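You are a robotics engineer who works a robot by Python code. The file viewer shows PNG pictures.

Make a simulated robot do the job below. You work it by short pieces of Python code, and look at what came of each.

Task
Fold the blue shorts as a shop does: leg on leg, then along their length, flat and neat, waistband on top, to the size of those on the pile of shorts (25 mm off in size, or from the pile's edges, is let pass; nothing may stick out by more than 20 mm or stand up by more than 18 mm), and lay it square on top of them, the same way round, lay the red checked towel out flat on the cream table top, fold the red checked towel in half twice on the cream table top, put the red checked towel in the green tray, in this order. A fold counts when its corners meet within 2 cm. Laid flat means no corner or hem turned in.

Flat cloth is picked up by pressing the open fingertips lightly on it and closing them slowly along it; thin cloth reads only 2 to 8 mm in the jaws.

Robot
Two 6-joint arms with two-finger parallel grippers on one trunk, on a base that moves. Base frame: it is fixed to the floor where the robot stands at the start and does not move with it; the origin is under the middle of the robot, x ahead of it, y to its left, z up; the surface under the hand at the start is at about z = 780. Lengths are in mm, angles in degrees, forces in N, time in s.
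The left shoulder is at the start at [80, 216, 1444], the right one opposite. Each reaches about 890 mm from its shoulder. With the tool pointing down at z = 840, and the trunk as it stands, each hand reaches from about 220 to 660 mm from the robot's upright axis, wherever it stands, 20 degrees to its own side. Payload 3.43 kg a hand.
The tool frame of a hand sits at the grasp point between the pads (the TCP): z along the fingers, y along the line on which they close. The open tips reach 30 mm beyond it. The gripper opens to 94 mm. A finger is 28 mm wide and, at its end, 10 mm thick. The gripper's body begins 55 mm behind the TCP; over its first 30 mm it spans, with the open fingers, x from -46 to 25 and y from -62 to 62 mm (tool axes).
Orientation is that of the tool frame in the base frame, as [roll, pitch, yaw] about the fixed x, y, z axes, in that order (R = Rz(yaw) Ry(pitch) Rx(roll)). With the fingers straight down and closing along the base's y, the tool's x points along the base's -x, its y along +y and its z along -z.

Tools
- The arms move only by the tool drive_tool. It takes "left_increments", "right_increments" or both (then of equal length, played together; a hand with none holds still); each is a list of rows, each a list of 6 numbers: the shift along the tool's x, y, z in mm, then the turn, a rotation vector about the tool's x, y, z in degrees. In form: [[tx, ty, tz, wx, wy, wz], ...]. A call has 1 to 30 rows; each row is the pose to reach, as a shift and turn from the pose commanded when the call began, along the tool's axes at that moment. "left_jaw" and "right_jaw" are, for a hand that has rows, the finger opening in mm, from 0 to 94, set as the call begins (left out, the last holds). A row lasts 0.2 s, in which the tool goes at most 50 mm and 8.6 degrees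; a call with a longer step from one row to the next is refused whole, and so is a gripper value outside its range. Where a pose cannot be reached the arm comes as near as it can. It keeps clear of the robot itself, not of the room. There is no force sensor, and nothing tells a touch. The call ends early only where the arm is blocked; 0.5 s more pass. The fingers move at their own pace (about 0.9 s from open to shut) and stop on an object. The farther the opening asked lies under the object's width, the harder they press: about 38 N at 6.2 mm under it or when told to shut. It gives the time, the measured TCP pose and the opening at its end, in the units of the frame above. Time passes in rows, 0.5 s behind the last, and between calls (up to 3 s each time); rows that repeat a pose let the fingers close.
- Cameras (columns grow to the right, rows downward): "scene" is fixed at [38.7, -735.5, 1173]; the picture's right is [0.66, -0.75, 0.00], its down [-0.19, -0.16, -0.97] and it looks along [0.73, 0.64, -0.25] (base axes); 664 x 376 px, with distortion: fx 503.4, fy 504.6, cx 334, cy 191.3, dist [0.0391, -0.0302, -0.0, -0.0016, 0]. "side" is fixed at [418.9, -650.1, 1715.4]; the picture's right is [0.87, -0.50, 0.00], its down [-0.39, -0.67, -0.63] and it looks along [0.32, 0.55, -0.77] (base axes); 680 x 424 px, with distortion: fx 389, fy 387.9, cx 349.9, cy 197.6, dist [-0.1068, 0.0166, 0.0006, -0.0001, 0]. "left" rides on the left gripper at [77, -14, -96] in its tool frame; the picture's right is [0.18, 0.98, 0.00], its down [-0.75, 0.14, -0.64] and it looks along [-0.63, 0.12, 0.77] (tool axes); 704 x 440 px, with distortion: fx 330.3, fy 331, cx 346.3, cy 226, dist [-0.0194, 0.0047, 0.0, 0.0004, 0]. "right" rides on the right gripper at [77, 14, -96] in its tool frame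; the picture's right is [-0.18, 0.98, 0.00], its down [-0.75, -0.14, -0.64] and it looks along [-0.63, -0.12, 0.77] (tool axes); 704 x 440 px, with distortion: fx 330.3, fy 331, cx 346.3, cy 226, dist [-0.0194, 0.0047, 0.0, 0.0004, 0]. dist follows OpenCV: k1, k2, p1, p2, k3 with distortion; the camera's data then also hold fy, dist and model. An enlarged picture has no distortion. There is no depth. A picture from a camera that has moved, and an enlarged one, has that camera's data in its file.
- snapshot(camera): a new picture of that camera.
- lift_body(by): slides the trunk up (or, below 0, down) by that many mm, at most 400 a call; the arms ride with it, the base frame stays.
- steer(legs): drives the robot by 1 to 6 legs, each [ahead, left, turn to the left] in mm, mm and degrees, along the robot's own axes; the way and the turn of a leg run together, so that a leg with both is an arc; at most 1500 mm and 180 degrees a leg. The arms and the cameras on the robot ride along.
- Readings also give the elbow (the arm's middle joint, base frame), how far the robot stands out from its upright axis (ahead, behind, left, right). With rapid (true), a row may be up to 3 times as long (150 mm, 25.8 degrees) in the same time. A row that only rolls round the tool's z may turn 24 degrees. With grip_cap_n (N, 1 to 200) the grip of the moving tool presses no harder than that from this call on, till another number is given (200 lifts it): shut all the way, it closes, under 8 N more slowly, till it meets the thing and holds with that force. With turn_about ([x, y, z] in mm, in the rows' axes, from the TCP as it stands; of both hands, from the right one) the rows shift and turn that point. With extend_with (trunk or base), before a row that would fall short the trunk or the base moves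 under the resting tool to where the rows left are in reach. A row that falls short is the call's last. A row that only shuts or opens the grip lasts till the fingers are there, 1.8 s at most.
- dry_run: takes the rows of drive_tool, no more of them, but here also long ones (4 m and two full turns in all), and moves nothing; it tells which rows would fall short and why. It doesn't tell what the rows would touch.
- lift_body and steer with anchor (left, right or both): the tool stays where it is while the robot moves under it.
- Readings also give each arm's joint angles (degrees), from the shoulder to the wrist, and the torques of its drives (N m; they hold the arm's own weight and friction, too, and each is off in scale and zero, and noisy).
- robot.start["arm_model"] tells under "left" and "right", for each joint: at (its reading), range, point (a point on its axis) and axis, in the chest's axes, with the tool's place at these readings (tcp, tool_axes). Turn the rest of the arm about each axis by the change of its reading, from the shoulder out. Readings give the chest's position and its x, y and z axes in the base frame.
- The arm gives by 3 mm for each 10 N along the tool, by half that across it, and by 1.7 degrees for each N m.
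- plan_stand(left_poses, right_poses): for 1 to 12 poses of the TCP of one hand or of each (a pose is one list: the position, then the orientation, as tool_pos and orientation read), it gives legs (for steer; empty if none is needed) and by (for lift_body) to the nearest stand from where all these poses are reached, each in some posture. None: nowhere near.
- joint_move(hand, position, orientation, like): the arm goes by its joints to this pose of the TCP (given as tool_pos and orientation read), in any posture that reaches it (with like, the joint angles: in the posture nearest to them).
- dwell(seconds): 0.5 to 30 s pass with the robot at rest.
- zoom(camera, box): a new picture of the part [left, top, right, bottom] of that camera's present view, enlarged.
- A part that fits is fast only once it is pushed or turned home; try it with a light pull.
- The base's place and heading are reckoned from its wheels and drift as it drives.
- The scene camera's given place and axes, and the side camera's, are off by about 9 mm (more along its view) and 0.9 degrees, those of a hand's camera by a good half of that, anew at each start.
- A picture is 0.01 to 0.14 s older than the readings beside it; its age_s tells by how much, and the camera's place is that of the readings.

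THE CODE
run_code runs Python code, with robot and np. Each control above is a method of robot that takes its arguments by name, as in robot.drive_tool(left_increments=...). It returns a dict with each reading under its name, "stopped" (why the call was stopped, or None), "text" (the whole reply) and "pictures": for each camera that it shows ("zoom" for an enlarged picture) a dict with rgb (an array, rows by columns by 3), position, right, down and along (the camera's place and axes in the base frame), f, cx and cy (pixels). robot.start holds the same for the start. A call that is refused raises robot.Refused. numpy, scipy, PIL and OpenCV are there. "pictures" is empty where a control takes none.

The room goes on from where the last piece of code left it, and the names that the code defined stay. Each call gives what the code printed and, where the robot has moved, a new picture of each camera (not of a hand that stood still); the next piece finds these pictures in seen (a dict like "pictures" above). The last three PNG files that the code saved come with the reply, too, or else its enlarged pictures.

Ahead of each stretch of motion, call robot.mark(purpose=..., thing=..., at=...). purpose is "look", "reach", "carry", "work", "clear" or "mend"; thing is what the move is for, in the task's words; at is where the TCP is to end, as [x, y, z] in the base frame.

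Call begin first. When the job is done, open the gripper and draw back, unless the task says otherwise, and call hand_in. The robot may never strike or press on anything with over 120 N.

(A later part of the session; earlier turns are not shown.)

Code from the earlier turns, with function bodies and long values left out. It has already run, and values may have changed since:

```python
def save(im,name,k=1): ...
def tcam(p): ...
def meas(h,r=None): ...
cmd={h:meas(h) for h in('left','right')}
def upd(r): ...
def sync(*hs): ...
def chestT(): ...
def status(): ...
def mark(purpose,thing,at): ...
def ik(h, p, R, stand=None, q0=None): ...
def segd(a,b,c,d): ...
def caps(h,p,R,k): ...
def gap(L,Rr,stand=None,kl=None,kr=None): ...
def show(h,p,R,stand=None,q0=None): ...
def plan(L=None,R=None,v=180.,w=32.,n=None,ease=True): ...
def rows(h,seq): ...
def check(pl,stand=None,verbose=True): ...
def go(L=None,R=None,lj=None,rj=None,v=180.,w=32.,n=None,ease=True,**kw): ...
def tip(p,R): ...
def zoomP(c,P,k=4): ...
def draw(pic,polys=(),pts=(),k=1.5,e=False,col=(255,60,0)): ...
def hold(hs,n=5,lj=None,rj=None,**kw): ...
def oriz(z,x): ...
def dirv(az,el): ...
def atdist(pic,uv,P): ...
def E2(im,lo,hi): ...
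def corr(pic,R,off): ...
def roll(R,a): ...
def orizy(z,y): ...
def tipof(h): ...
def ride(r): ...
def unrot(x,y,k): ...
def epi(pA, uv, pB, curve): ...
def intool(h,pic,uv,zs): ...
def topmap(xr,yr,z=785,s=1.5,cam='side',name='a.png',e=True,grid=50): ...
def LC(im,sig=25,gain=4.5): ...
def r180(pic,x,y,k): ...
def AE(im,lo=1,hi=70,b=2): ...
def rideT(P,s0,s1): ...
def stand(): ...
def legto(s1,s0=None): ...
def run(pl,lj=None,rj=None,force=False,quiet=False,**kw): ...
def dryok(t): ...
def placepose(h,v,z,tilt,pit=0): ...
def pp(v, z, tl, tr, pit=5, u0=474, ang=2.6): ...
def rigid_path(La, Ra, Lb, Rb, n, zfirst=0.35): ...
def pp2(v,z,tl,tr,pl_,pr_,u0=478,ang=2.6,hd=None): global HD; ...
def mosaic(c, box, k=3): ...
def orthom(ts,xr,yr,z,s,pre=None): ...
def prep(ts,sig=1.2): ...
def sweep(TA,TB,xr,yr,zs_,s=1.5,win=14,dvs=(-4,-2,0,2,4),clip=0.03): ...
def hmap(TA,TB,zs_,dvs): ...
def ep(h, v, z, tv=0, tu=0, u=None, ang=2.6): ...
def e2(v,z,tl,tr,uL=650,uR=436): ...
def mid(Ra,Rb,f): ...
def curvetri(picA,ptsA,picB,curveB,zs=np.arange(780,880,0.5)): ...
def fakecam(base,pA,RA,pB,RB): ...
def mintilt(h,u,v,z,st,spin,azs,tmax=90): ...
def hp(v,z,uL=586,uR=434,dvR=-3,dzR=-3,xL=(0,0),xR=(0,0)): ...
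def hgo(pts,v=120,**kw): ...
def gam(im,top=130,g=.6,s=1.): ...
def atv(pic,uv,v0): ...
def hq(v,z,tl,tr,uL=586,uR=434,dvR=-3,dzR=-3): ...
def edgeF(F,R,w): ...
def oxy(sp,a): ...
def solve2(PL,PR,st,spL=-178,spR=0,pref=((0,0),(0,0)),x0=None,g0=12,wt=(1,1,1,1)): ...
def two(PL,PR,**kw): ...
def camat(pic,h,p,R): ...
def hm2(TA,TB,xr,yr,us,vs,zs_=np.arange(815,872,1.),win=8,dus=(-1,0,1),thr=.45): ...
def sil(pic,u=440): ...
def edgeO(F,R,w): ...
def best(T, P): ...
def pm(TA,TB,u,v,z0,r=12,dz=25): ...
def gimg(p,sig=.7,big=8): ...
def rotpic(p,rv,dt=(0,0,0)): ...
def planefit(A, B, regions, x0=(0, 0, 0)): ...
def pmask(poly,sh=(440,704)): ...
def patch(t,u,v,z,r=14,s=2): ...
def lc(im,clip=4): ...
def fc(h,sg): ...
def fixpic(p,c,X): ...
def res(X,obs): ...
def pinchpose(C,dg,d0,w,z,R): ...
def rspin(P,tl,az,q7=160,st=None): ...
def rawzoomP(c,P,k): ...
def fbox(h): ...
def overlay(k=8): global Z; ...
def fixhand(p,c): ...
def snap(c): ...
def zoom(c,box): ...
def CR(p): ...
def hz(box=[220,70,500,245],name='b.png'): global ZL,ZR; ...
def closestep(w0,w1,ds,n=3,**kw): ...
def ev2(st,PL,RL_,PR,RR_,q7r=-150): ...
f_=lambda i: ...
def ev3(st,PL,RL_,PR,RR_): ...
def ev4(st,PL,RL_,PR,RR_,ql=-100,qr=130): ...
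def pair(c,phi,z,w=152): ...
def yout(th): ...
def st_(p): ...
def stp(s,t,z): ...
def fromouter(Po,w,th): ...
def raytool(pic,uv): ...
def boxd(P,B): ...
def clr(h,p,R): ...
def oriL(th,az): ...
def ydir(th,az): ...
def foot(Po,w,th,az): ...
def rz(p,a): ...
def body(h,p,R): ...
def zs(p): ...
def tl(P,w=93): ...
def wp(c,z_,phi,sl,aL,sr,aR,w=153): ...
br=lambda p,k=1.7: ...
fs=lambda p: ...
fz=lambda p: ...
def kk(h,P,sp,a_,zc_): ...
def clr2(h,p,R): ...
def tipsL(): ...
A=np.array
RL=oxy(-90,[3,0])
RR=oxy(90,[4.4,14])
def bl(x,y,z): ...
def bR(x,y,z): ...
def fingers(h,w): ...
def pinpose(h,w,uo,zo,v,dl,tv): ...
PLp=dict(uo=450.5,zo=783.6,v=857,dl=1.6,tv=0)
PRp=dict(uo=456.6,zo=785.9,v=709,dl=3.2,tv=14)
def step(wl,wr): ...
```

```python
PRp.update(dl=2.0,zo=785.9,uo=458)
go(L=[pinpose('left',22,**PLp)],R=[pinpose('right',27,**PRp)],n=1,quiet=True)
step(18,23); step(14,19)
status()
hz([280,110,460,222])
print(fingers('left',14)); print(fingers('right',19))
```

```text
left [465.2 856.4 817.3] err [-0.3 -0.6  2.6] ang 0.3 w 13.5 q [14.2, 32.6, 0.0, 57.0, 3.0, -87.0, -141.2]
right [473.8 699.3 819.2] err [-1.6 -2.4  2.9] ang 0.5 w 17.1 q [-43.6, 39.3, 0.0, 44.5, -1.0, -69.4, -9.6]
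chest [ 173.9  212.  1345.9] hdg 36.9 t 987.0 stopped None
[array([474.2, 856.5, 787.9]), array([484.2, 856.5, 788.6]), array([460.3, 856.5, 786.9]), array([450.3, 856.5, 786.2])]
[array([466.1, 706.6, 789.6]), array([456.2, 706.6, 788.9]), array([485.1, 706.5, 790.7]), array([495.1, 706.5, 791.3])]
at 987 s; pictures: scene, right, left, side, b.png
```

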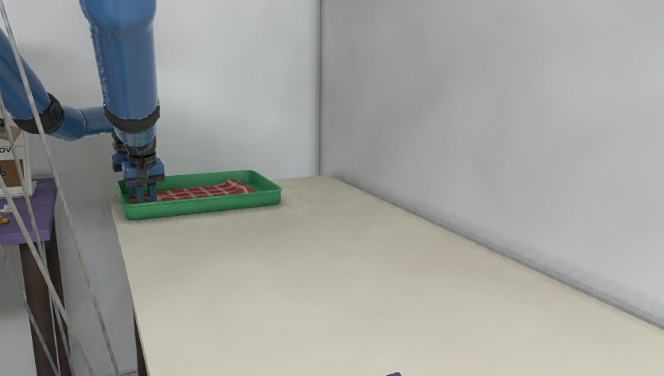

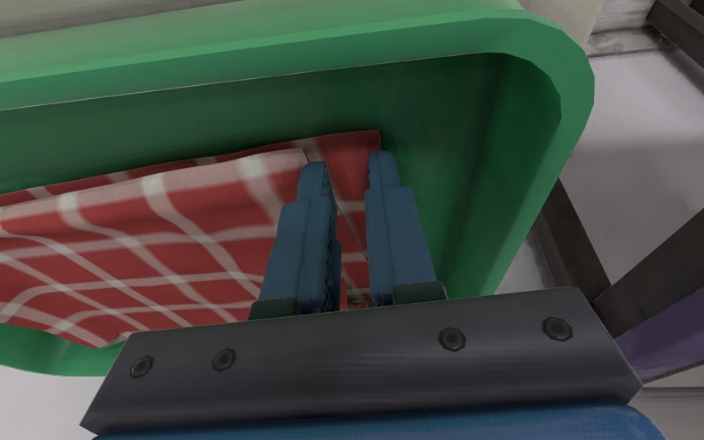

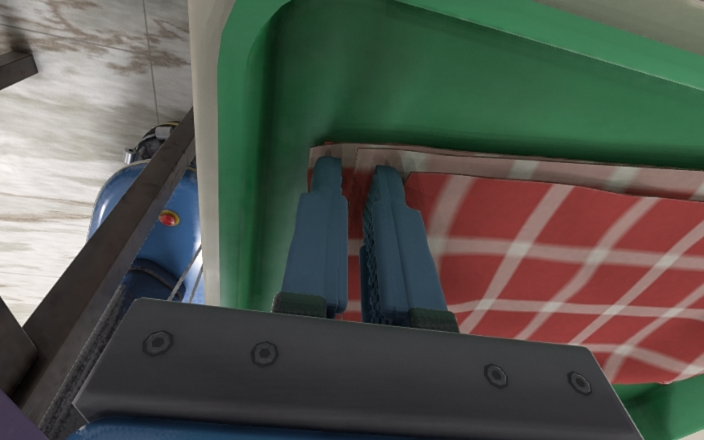

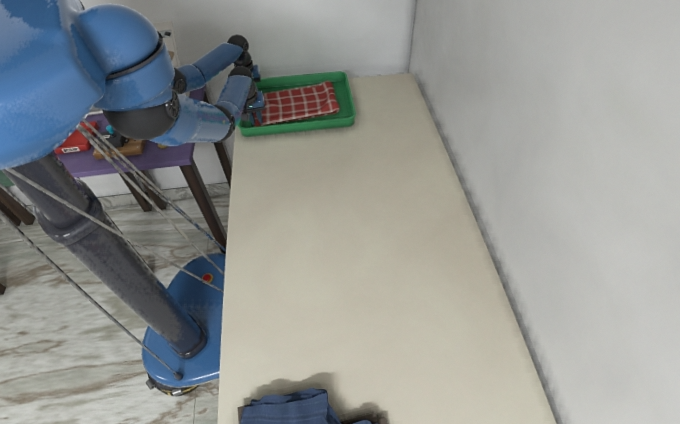

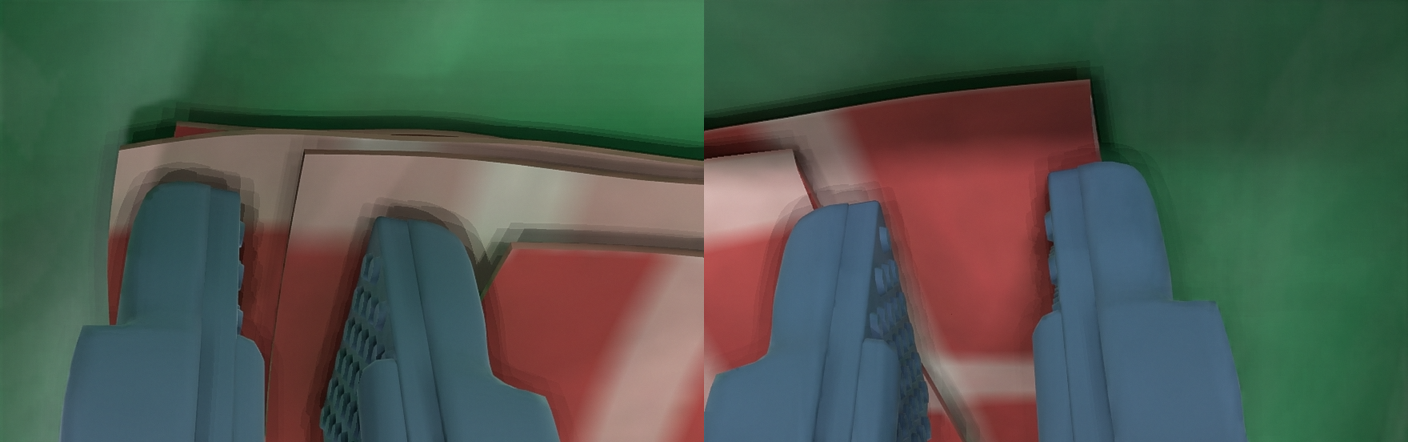

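```python
print('A tip',bl(119,150,786),'B tip',bl(177,123,784),'C tip',bl(305,152,787),'D tip',bl(512,243,789),'C hem',bl(266,438,787))
print('AB nose',bR(1090,80,785),'CD nose',bR(792,150,789),'C hem',bR(930,370,786),bR(968,438,786),'stripe',bR(818,115,785))
topmap((380,860),(600,960),z=790,s=2,name='a.png',e=False)
```

```text
A tip [446.4 871.6 786. ] B tip [452.1 874.6 784. ] C tip [465.5 874.8 787. ] D tip [490.  868.5 789. ] C hem [468.8 836.  787. ]
AB nose [460.2 682.6 785. ] CD nose [491.2 683.  789. ] C hem [485.1 723.8 786. ] [482.8 739.1 786. ] stripe [488.5 682.2 785. ]
at 987 s; pictures: a.png
```

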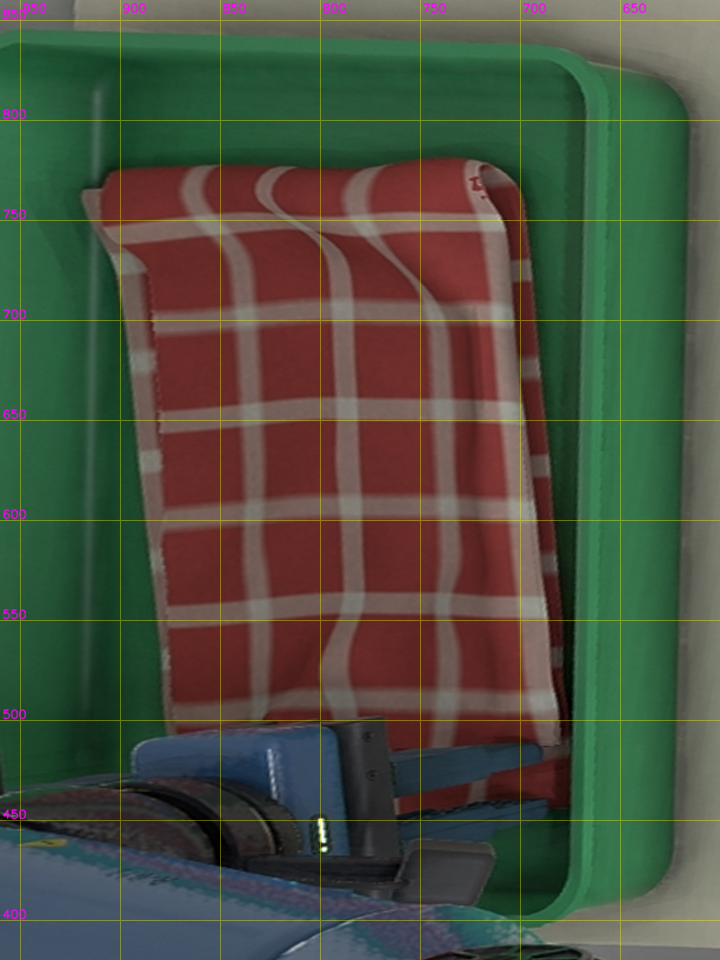

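```python
PLp.update(uo=445.5,dl=1.8); PRp.update(uo=458,dl=2.4,zo=785.6)
def up(P,dz): return (P[0]+A([0,0,dz]),P[1])
mark('mend','red checked towel',pinpose('left',19,**PLp)[0])
go(L=[up(cmd['left'],8)],R=[up(cmd['right'],12)],n=1,quiet=True)
go(L=[up(pinpose('left',19,**PLp),7)],R=[up(pinpose('right',41,**PRp),12)],lj=19,rj=41,n=2,quiet=True)
go(L=[pinpose('left',19,**PLp)],R=[pinpose('right',41,**PRp)],n=3)
hz([260,100,480,237])
print(fingers('left',19)); print(fingers('right',41))
```

```text
left rows 3 margin 27 (j6 row 0) Dmax 635 elbow zmin 1061 dq 2 q end [  14.   33.    0.   56.    3.  -87. -141.]
right rows 3 margin 39 (j4 row 2) Dmax 663 elbow zmin 1094 dq 3 q end [-42.  41.   0.  41.   0. -67. -11.]
arm gap 47 row 0
left [461.1 858.3 817.9] err [-2.   1.3  3.1] ang 0.2 w 19.2 q [14.5, 32.4, 0.0, 57.3, 2.9, -87.3, -141.4]
right [486.1 699.1 820.1] err [-1.  -2.6  4. ] ang 0.3 w 41.1 q [-42.2, 40.0, 0.0, 43.2, 0.2, -68.9, -11.2]
chest [ 173.1  213.2 1345.7] hdg 36.9 t 990.0 stopped None
[array([472.6, 858.4, 788.6]), array([482.5, 858.4, 789.2]), array([453.6, 858.4, 787.3]), array([443.6, 858.4, 786.7])]
[array([466.9, 706.5, 790.1]), array([456.9, 706.5, 789.7]), array([507.9, 706.4, 791.9]), array([517.9, 706.3, 792.4])]
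at 990 s; pictures: scene, right, left, side, b.png
```

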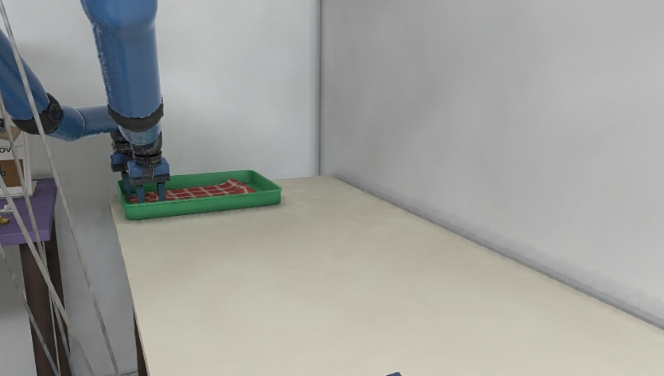

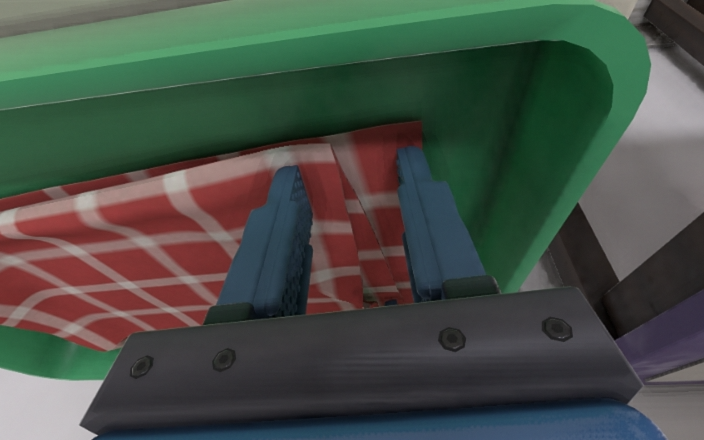

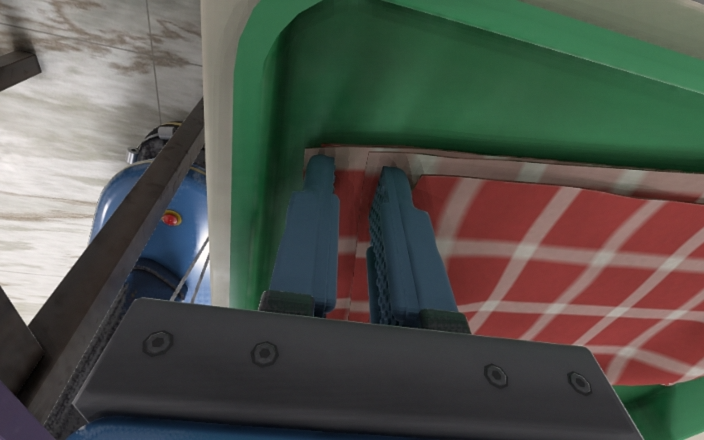

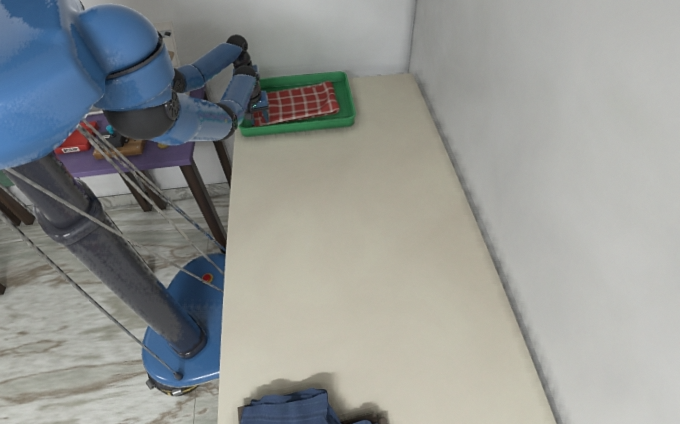

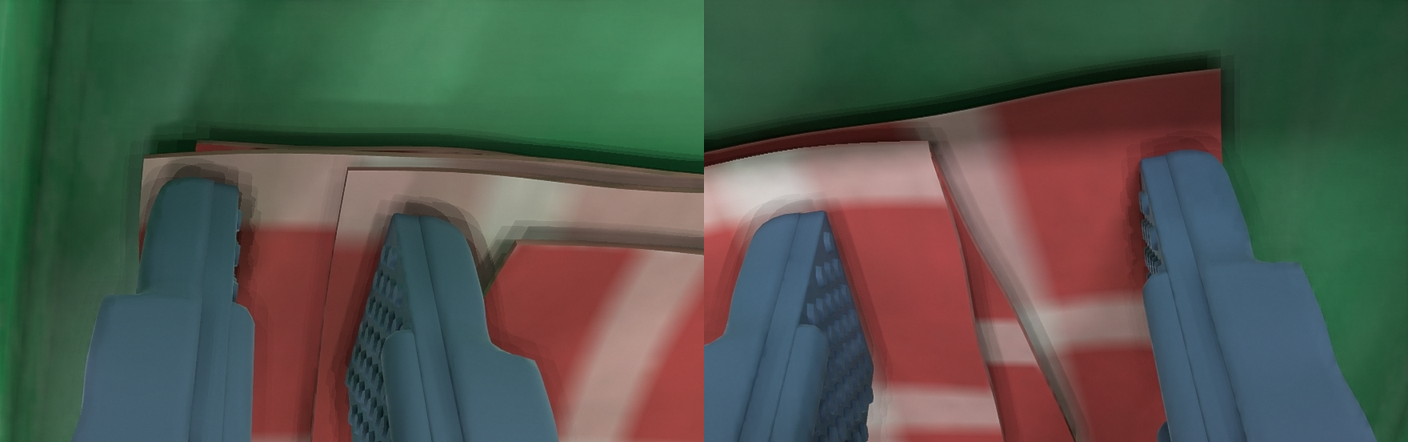

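```python
print('A tip',bl(145,157,786),'B tip',bl(197,143,784),'C tip',bl(348,169,787),'D tip',bl(516,240,789),'C hem',bl(311,438,787))
print('AB nose',bR(1220,69,785),'CD nose',bR(930,143,789),'C hem',bR(1000,290,786),bR(1072,438,786),'stripe',bR(955,115,785))
PLp.update(uo=446)
step(15,37); step(11,33)
go(R=[pinpose('right',29,**PRp)],rj=29,n=1,quiet=True)
status()
hz([260,100,480,237])
print(fingers('left',11)); print(fingers('right',29))
```

```text
A tip [441.6 872.4 786. ] B tip [448.1 874.3 784. ] C tip [467.8 875.1 787. ] D tip [492.6 869.2 789. ] C hem [472.8 828.  787. ]
AB nose [454.9 681.9 785. ] CD nose [490.8 683.3 789. ] C hem [487.3 714.9 786. ] [481.2 756.3 786. ] stripe [487.6 682.8 785. ]
left [458.4 857.7 817.2] err [-0.5  0.7  2.4] ang 0.3 w 11.0 q [15.1, 31.2, 0.0, 59.4, 3.7, -87.4, -142.1]
right [480.3 700.  820.2] err [-0.3 -1.7  4. ] ang 0.2 w 29.2 q [-43.2, 39.7, 0.0, 43.9, -1.1, -69.3, -9.6]
chest [ 173.3  213.4 1345.6] hdg 36.9 t 993.3 stopped None
[array([466.5, 857.8, 787.8]), array([476.4, 857.8, 788.7]), array([455.5, 857.8, 786.8]), array([445.6, 857.8, 786. ])]
[array([467.7, 707.5, 790.3]), array([457.7, 707.6, 789.7]), array([496.6, 707.2, 792. ]), array([506.6, 707.1, 792.6])]
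at 993 s; pictures: scene, right, left, side, b.png
```

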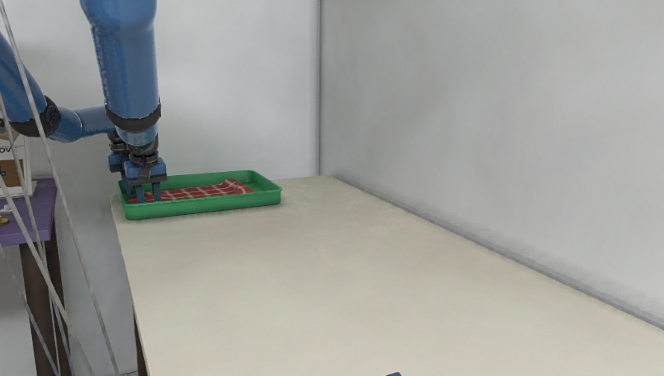

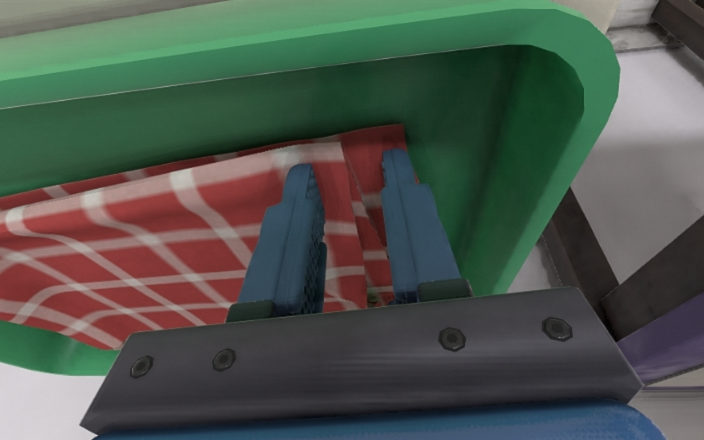

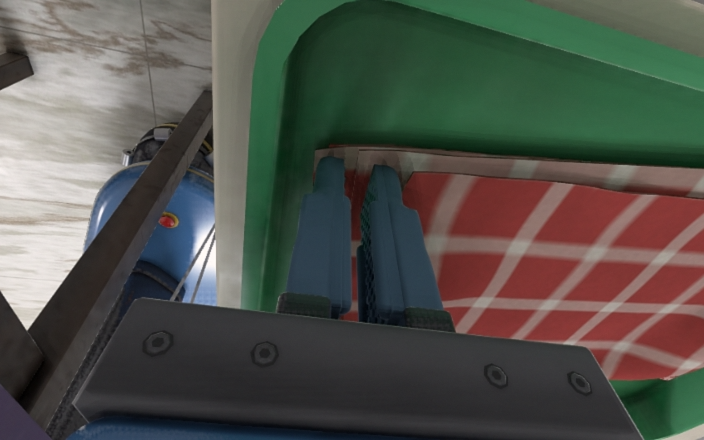

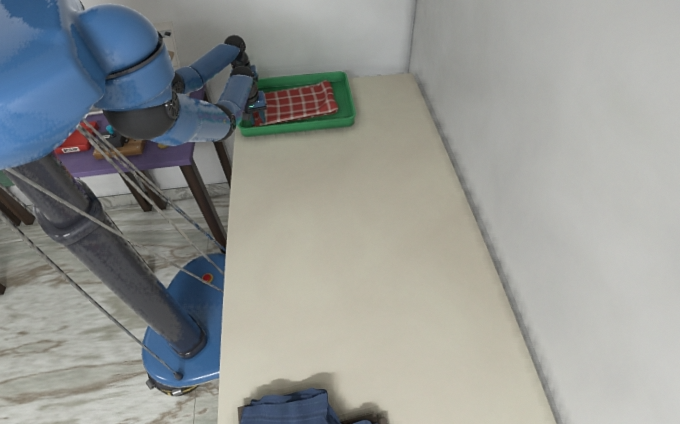

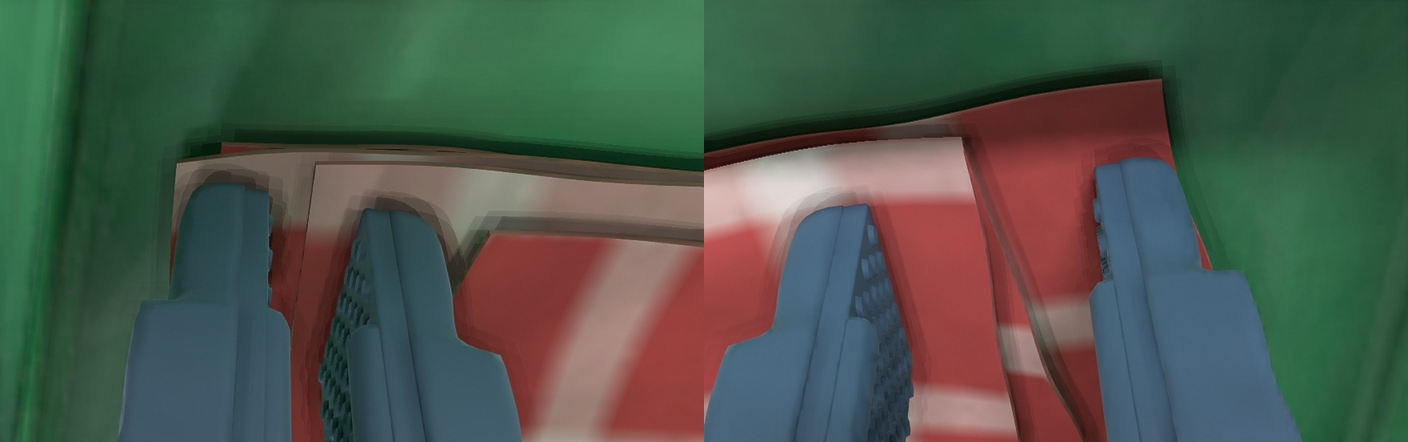

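```python
print('A tip',bl(176,162,786),'B tip',bl(222,143,784),'C tip',bl(316,163,787),'D tip',bl(489,231,789))
print('AB nose',bR(1162,79,785),'CD nose',bR(963,138,789),'C hem',bR(1020,290,786),bR(1083,438,786),'stripe',bR(925,120,785))
PRp.update(zo=786.4); PLp.update(dl=1.6,zo=783.9)
step(7.5,25)
go(R=[pinpose('right',21,**PRp)],rj=21,n=1,quiet=True)
go(R=[pinpose('right',17,**PRp)],rj=17,n=1,quiet=True)
status()
hz([260,100,480,237])
print(fingers('left',7.5)); print(fingers('right',17))
```

```text
A tip [441.6 872.8 786. ] B tip [447.3 875.3 784. ] C tip [459.3 875.7 787. ] D tip [484.4 870.2 789. ]
AB nose [455.3 681.6 785. ] CD nose [480. 683. 789.] C hem [478.  715.1 786. ] [473.  755.9 786. ] stripe [484.9 682.6 785. ]
left [456.4 857.2 818.4] err [-0.5  0.2  3.4] ang 0.1 w 7.4 q [15.4, 30.9, 0.0, 59.9, 4.1, -87.4, -142.4]
right [471.9 699.3 820.8] err [-1.9 -2.5  3.8] ang 0.3 w 17.1 q [-44.4, 39.1, 0.0, 44.9, -2.8, -69.6, -8.1]
chest [ 173.2  213.5 1345.5] hdg 36.9 t 996.7 stopped None
[array([462.9, 857.2, 788.9]), array([472.8, 857.2, 789.8]), array([455.4, 857.3, 788.2]), array([445.4, 857.3, 787.3])]
[array([465.9, 706.6, 791.1]), array([456. , 706.7, 790.3]), array([482.9, 706.4, 792.5]), array([492.8, 706.3, 793.3])]
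at 997 s; pictures: scene, right, left, side, b.png
```

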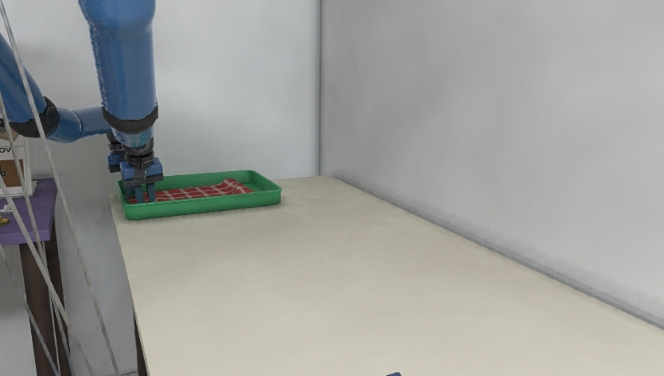

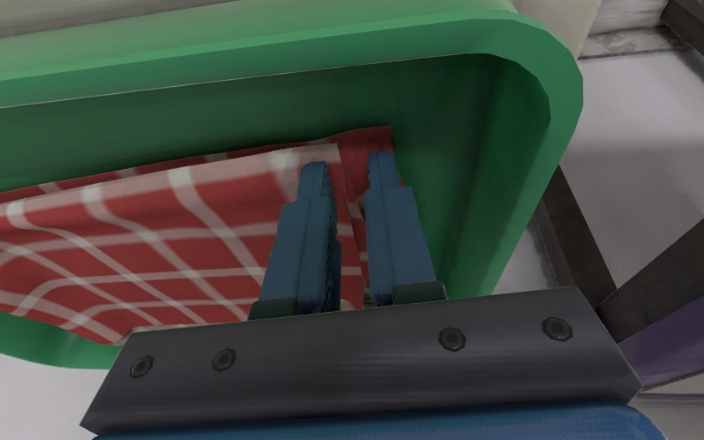

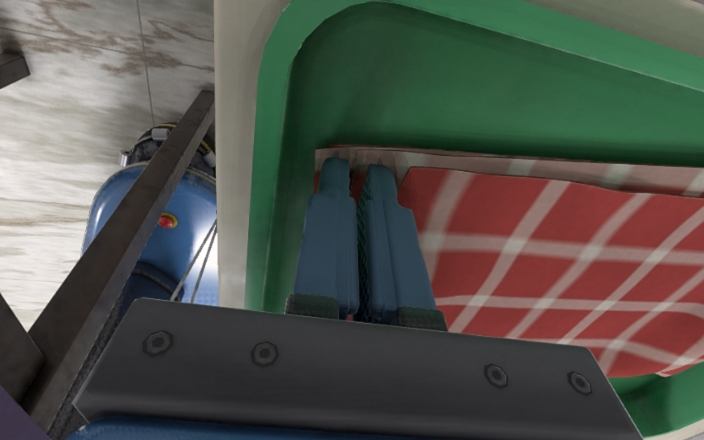

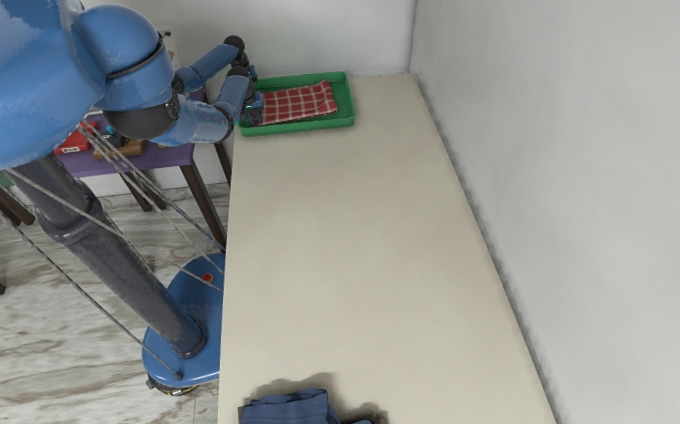

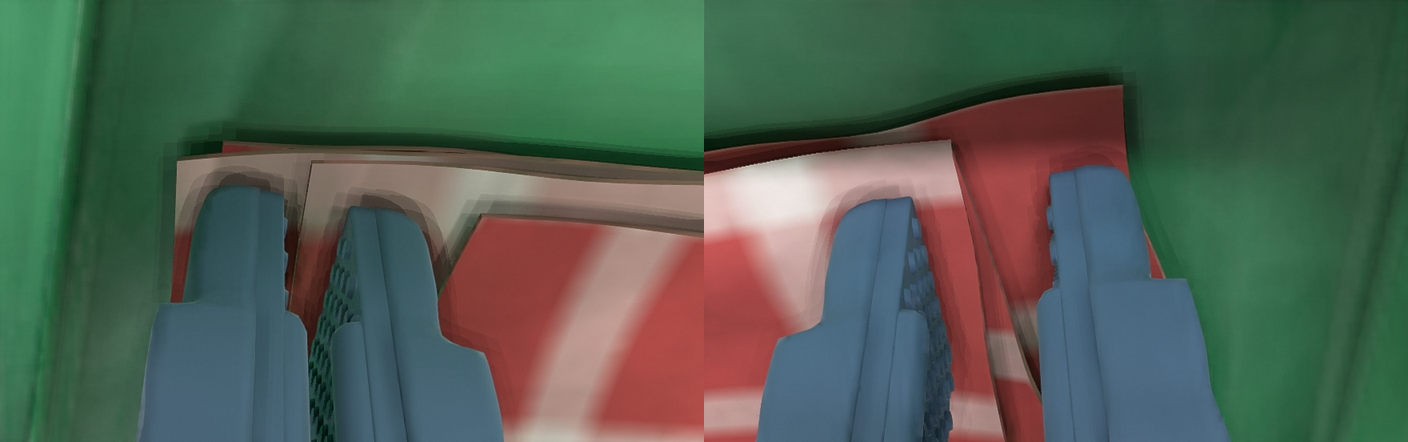

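```python
print('A tip',bl(177,161,786),'B tip',bl(224,142,784),'C tip',bl(312,162,787),'D tip',bl(483,214,789))
print('AB nose',bR(1123,86,785),'CD nose',bR(951,141,789),'C hem',bR(1005,290,786),bR(1040,390,786),'stripe',bR(900,132,785))
topmap((380,860),(600,960),z=790,s=2,name='a.png',e=False)
PL=snap('left'); PR=snap('right')
Z1=zoom('left',[300,100,700,350]); Z2=zoom('right',[0,100,400,350])
save(np.concatenate([br(Z1,1.4),br(Z2,1.4)],axis=1),'c.png')
```

```text
A tip [439.6 872.7 786. ] B tip [445.4 875.1 784. ] C tip [456.7 875.4 787. ] D tip [480.5 872.  789. ]
AB nose [452.  681.4 785. ] CD nose [473.7 683.1 789. ] C hem [472.4 714.9 786. ] [470.9 740.7 786. ] stripe [480.8 683.9 785. ]
at 997 s; pictures: a.png, c.png
```

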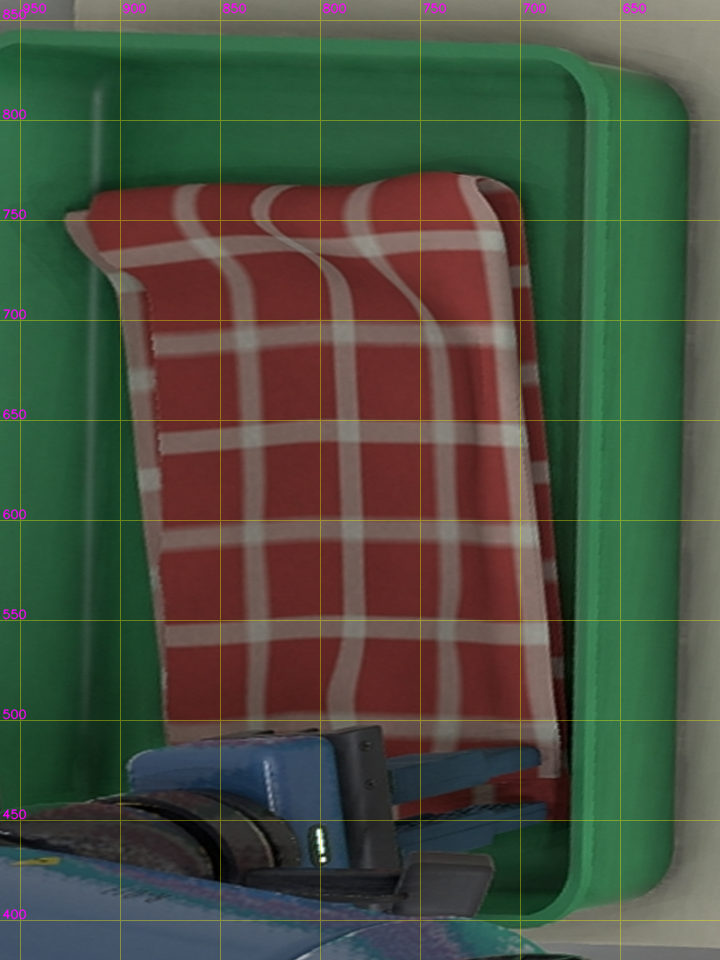

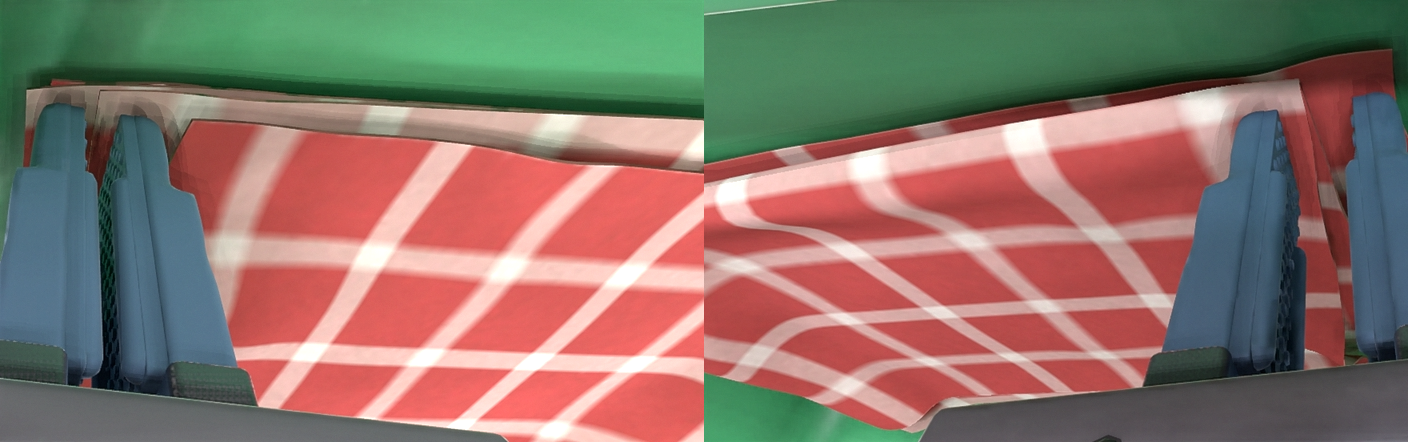

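```python
PLp.update(uo=471,zo=783.5); PRp.update(uo=483,zo=786.0)
print(clr2('right',*pinpose('right',17,**PRp)))
mark('mend','red checked towel',pinpose('left',7.5,**PLp)[0])
go(L=[pinpose('left',7.5,**PLp)],R=[pinpose('right',17,**PRp)],n=7)
hz([260,100,480,237])
topmap((380,860),(600,960),z=790,s=2,name='a.png',e=False)
```

```text
rim 37 lowest 858
left rows 7 margin 28 (j6 row 0) Dmax 642 elbow zmin 1056 dq 1 q end [  13.   35.    0.   53.    4.  -84. -140.]
right rows 7 margin 39 (j4 row 6) Dmax 663 elbow zmin 1091 dq 2 q end [-42.  41.   0.  41.  -2. -67. -11.]
arm gap 39 row 0
left [481.  857.2 818. ] err [-0.9  0.2  3.4] ang 0.2 w 7.3 q [13.4, 34.3, 0.0, 54.0, 3.9, -84.9, -140.6]
right [497.1 699.2 820.1] err [-1.7 -2.5  3.5] ang 0.3 w 17.2 q [-41.8, 40.3, 0.0, 42.7, -2.1, -68.5, -10.7]
chest [ 173.   213.5 1345.5] hdg 36.9 t 998.4 stopped None
at 999 s; pictures: scene, right, left, side, b.png, a.png
```

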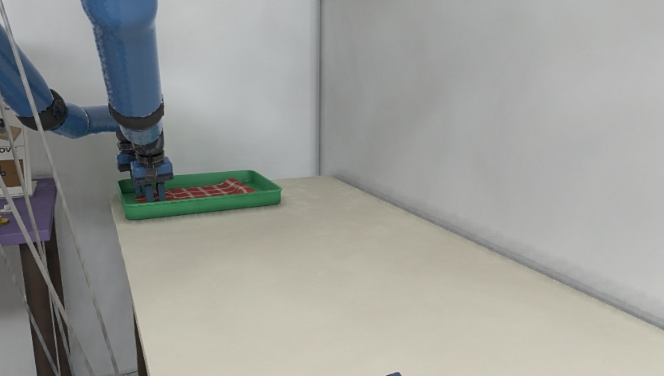

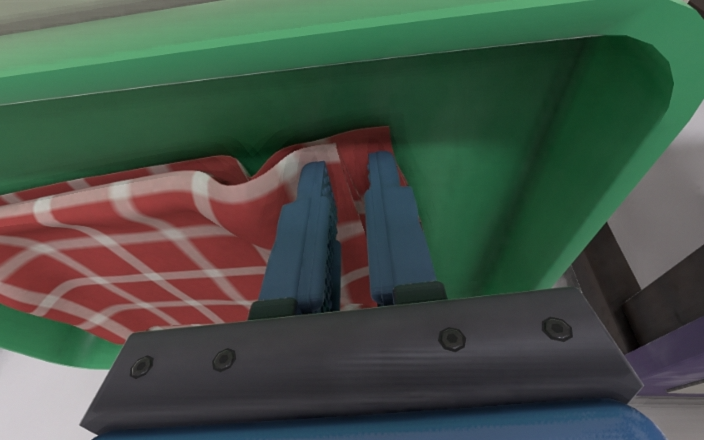

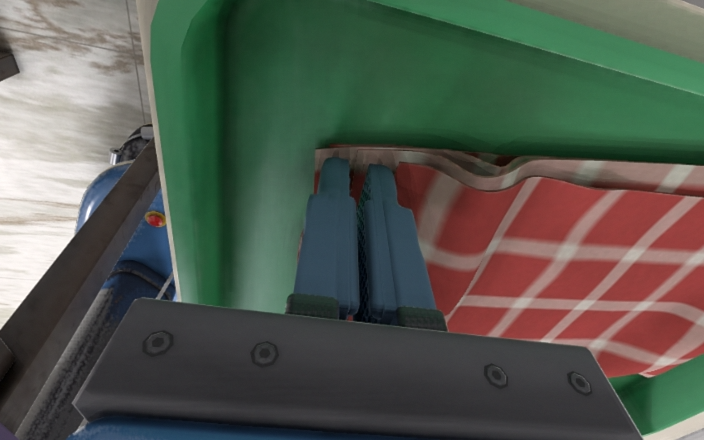

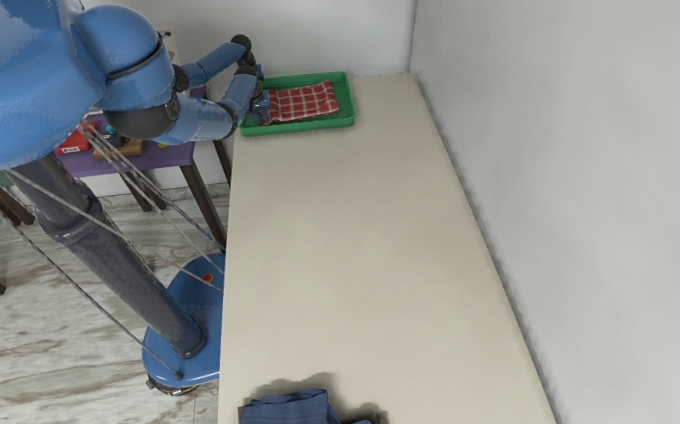

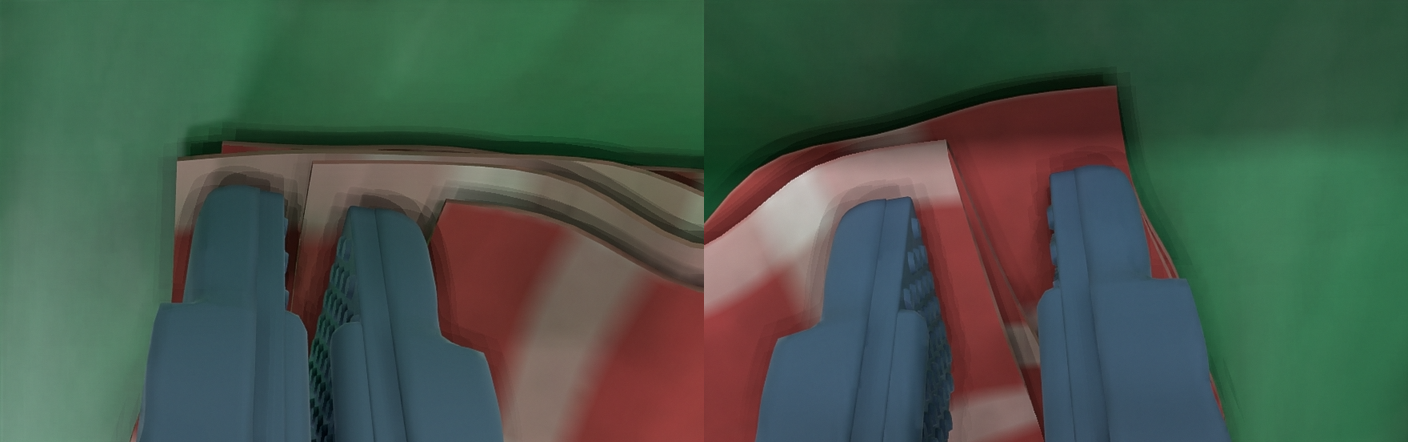

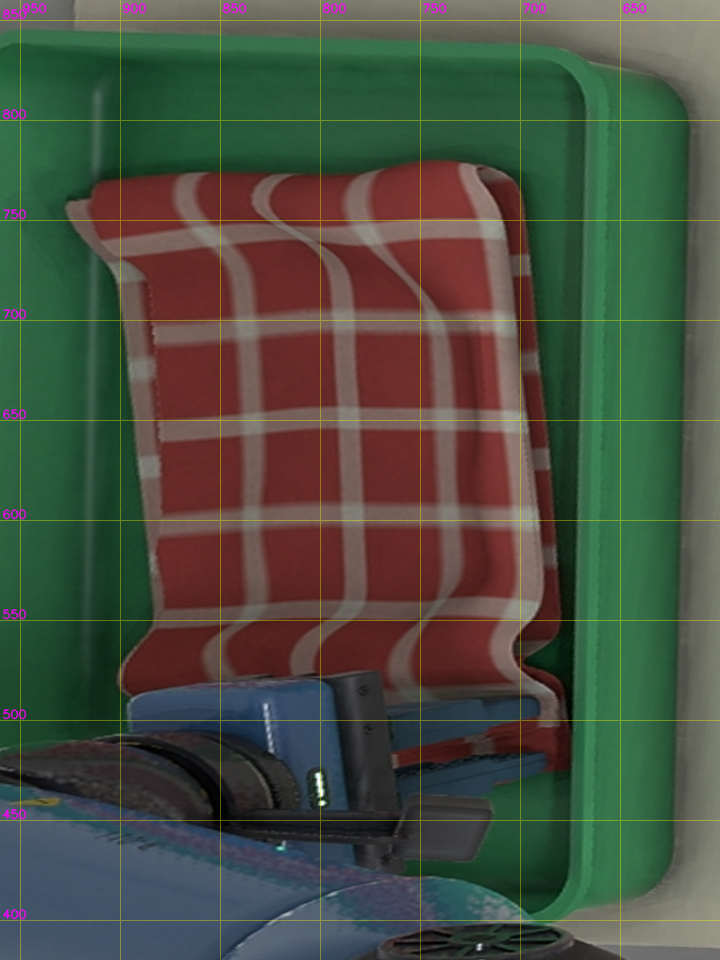

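```python
for u in (600,625,650):
  for tu in (25,32,38):
    Lq=tip(A([u,850,789.]),oxy(-90,[tu,3])); Rq=tip(A([u,722,791.]),oxy(90,[tu,16]))
    kl=ik('left',*Lq); kr=ik('right',*Rq)
    print(u,tu,'L D %.0f m %.0f'%(kl['D'],kl['margin']),'R D %.0f m %.0f'%(kr['D'],kr['margin']),np.round(kr['q']),'gap %.0f'%gap(Lq,Rq),clr2('left',*Lq),'|',clr2('right',*Rq))
```

```text
600 25 L D 661 m 31 R D 683 m 21 [-40.  48.   0.  23. -26. -52.  -1.] gap 28 rim 89 lowest 837 | rim 25 lowest 832
600 32 L D 654 m 26 R D 687 m 21 [-42.  47.   0.  23. -36. -53.   7.] gap 24 rim 75 lowest 826 | rim 16 lowest 821
600 38 L D 651 m 21 R D 693 m 21 [-44.  46.   0.  23. -44. -54.  13.] gap 20 rim 60 lowest 815 | rim 9 lowest 811
625 25 L D 676 m 28 R D 689 m 21 [-37.  48.   0.  23. -25. -52.  -4.] gap 35 rim 112 lowest 837 | rim 25 lowest 832
625 32 L D 668 m 26 R D 691 m 21 [-40.  47.   0.  23. -35. -52.   4.] gap 30 rim 96 lowest 826 | rim 16 lowest 821
625 38 L D 664 m 20 R D 696 m 21 [-42.  46.   0.  23. -43. -52.  11.] gap 27 rim 81 lowest 815 | rim 9 lowest 811
650 25 L D 692 m 21 R D 695 m 21 [-35.  49.   0.  23. -24. -51.  -6.] gap 40 rim 135 lowest 837 | rim 25 lowest 832
650 32 L D 683 m 21 R D 697 m 21 [-37.  48.   0.  23. -34. -50.   2.] gap 38 rim 118 lowest 826 | rim 16 lowest 821
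650 38 L D 679 m 18 R D 701 m 21 [-39.  46.   0.  23. -43. -51.   8.] gap 35 rim 104 lowest 815 | rim 9 lowest 811
at 999 s; pictures: none, as the robot has not moved
```

```python
for v in (790,805,820):
  for sp in (-90,):
    for (u,tu) in ((625,25),(650,28)):
      Lq=tip(A([u,v,790.]),oxy(sp,[tu,0])); kl=ik('left',*Lq)
      print(v,u,'D %.0f m %.0f'%(kl['D'],kl['margin']),'gap pinned %.0f'%gap(Lq,cmd['right']),
        ['%.0f'%gap(Lq,tip(A(c,float),oxy(90,[4,tv]))) for c,tv in (((495,700,810),20),((495,690,830),20),((500,680,850),20))])
```

```text
790 625 D 648 m 37 gap pinned -26 ['-4', '0', '6']
790 650 D 660 m 36 gap pinned -32 ['-11', '-4', '1']
805 625 D 656 m 35 gap pinned -17 ['4', '10', '16']
805 650 D 668 m 33 gap pinned -21 ['-0', '5', '12']
820 625 D 665 m 33 gap pinned -6 ['14', '19', '26']
820 650 D 676 m 28 gap pinned -8 ['11', '14', '23']
at 999 s; pictures: none, as the robot has not moved
```

```python
Lq=tip(A([625,797,800.]),oxy(-90,[25,-6])); Lq2=tip(A([648,797,790.]),oxy(-90,[26,-6])); Rq=tip(A([497,697,822.]),oxy(90,[6,22]))
print(gap(Lq,Rq),gap(Lq2,Rq),ik('left',*Lq2)['D'],clr2('right',*Rq))
mark('mend','red checked towel',Lq[0])
go(L=[up(cmd['left'],14)],R=[up(cmd['right'],14)],n=2,quiet=True)
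go(L=[tip(A([510,848,828.]),oxy(-90,[10,-2])),tip(A([580,815,822.]),oxy(-90,[20,-5])),Lq],R=[tip(A([499,704,812.]),oxy(90,[6,17])),tip(A([497,698,820.]),oxy(90,[6,21])),Rq],lj=0,rj=36,v=150)
topmap((380,860),(600,960),z=790,s=2,name='a.png',e=False)
```

```text
17.058956200377324 14.620088650815589 678.9771530200694 rim 59 lowest 878
left rows 7 margin 25 (j6 row 1) Dmax 659 elbow zmin 1065 dq 6 q end [   6.   39.    0.   44.   23.  -70. -138.]
right rows 7 margin 42 (j6 row 2) Dmax 647 elbow zmin 1048 dq 6 q end [-42.  30.   0.  65.  -2. -72. -11.]
arm gap 16 row 6
left [611.4 798.8 826.9] err [-1.  -1.2 -0.1] ang 0.4 w 0.3 q [6.1, 38.7, 0.0, 44.6, 22.4, -69.7, -138.2]
right [492.7 683.9 850.9] err [-1.2 -1.9  1.2] ang 0.2 w 36.3 q [-41.8, 29.3, 0.0, 66.0, -1.4, -72.6, -11.4]
chest [ 175.5  213.9 1345.2] hdg 36.9 t 1001.6 stopped None
at 1002 s; pictures: scene, right, left, side, a.png
```

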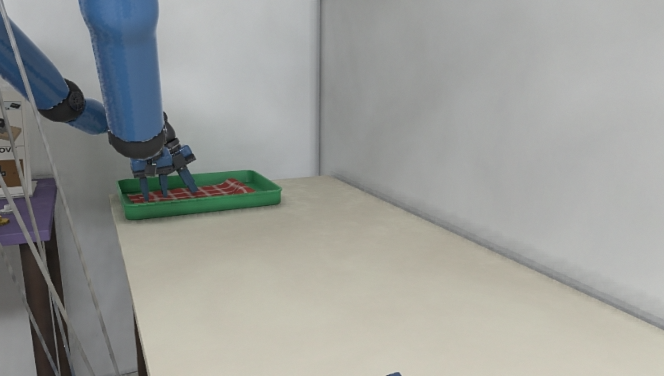

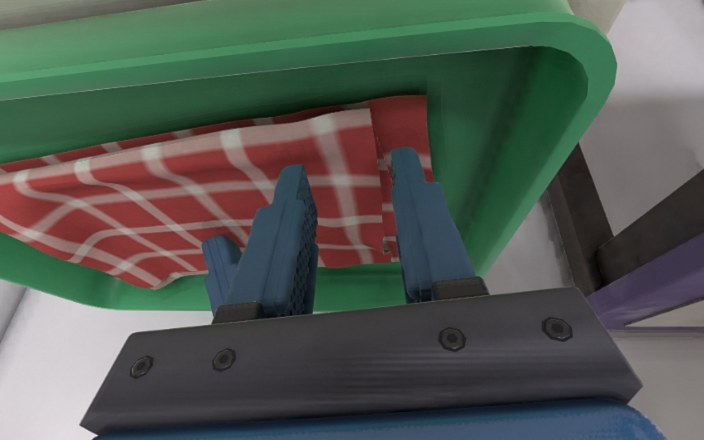

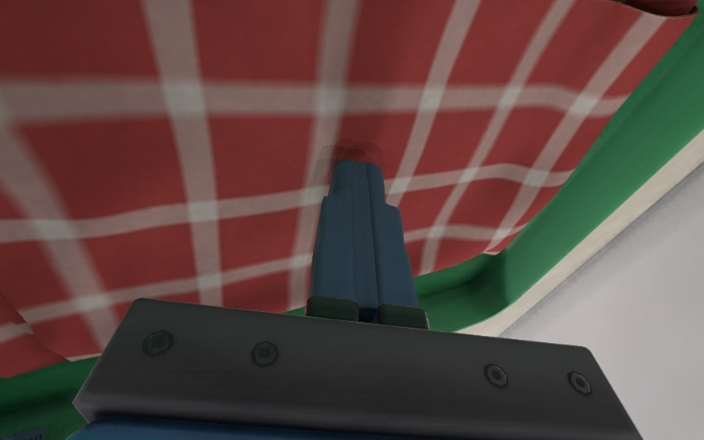

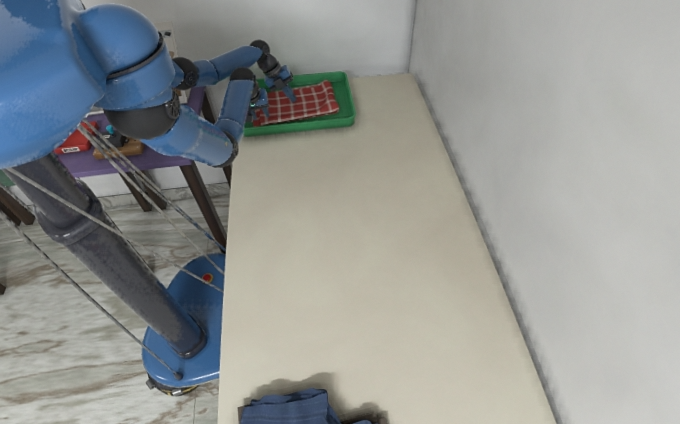

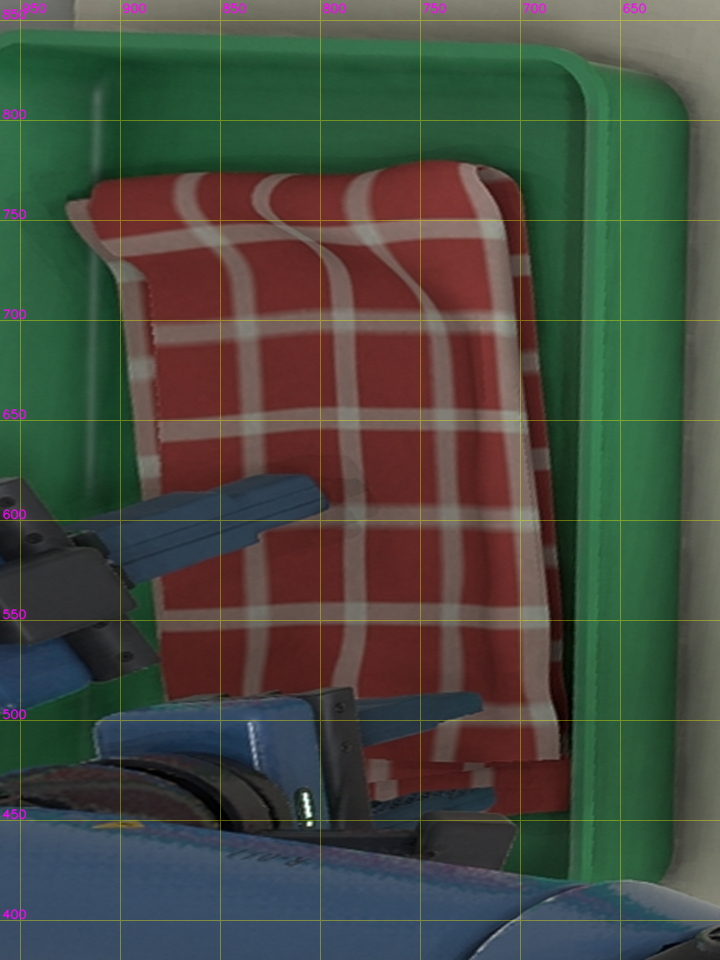

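```python
mark('mend','red checked towel',tip(A([647,795,791.]),oxy(-90,[26,-5]))[0])
go(L=[tip(A([625,797,791.]),oxy(-90,[25,-6]))],n=3)
go(L=[tip(A([647,795,791.]),oxy(-90,[26,-5]))],n=5)
topmap((380,860),(600,960),z=790,s=2,name='a.png',e=False)
ZR=zoom('right',[240,60,480,280]); save(br(ZR,1.4),'b.png')
```

```text
left rows 3 margin 33 (j7 row 2) Dmax 663 elbow zmin 1088 dq 2 q end [   6.   40.    0.   41.   23.  -67. -139.]
arm gap 16 row 2
left [611.1 799.4 819.5] err [-1.2 -0.6  1.5] ang 0.4 w 0.3 q [6.1, 39.5, 0.0, 41.7, 22.7, -67.7, -139.1]
right [492.4 683.8 851.1] err [-1.5 -2.   1.4] ang 0.2 w 36.3 q [-41.8, 29.3, 0.0, 66.0, -1.4, -72.6, -11.4]
chest [ 175.2  213.6 1345.3] hdg 36.9 t 1002.4 stopped None
left rows 5 margin 31 (j4 row 4) Dmax 673 elbow zmin 1094 dq 2 q end [   4.   44.    0.   33.   23.  -62. -140.]
arm gap 8 row 4
left [633.7 797.4 819.5] err [-0.1 -0.2  1.6] ang 0.3 w 0.3 q [4.5, 43.5, 0.0, 33.9, 23.3, -62.7, -139.6]
right [492.4 683.8 851. ] err [-1.5 -2.   1.3] ang 0.2 w 36.3 q [-41.8, 29.3, 0.0, 66.0, -1.4, -72.6, -11.4]
chest [ 175.2  213.6 1345.2] hdg 36.9 t 1003.7 stopped None
at 1004 s; pictures: scene, left, side, a.png, b.png
```

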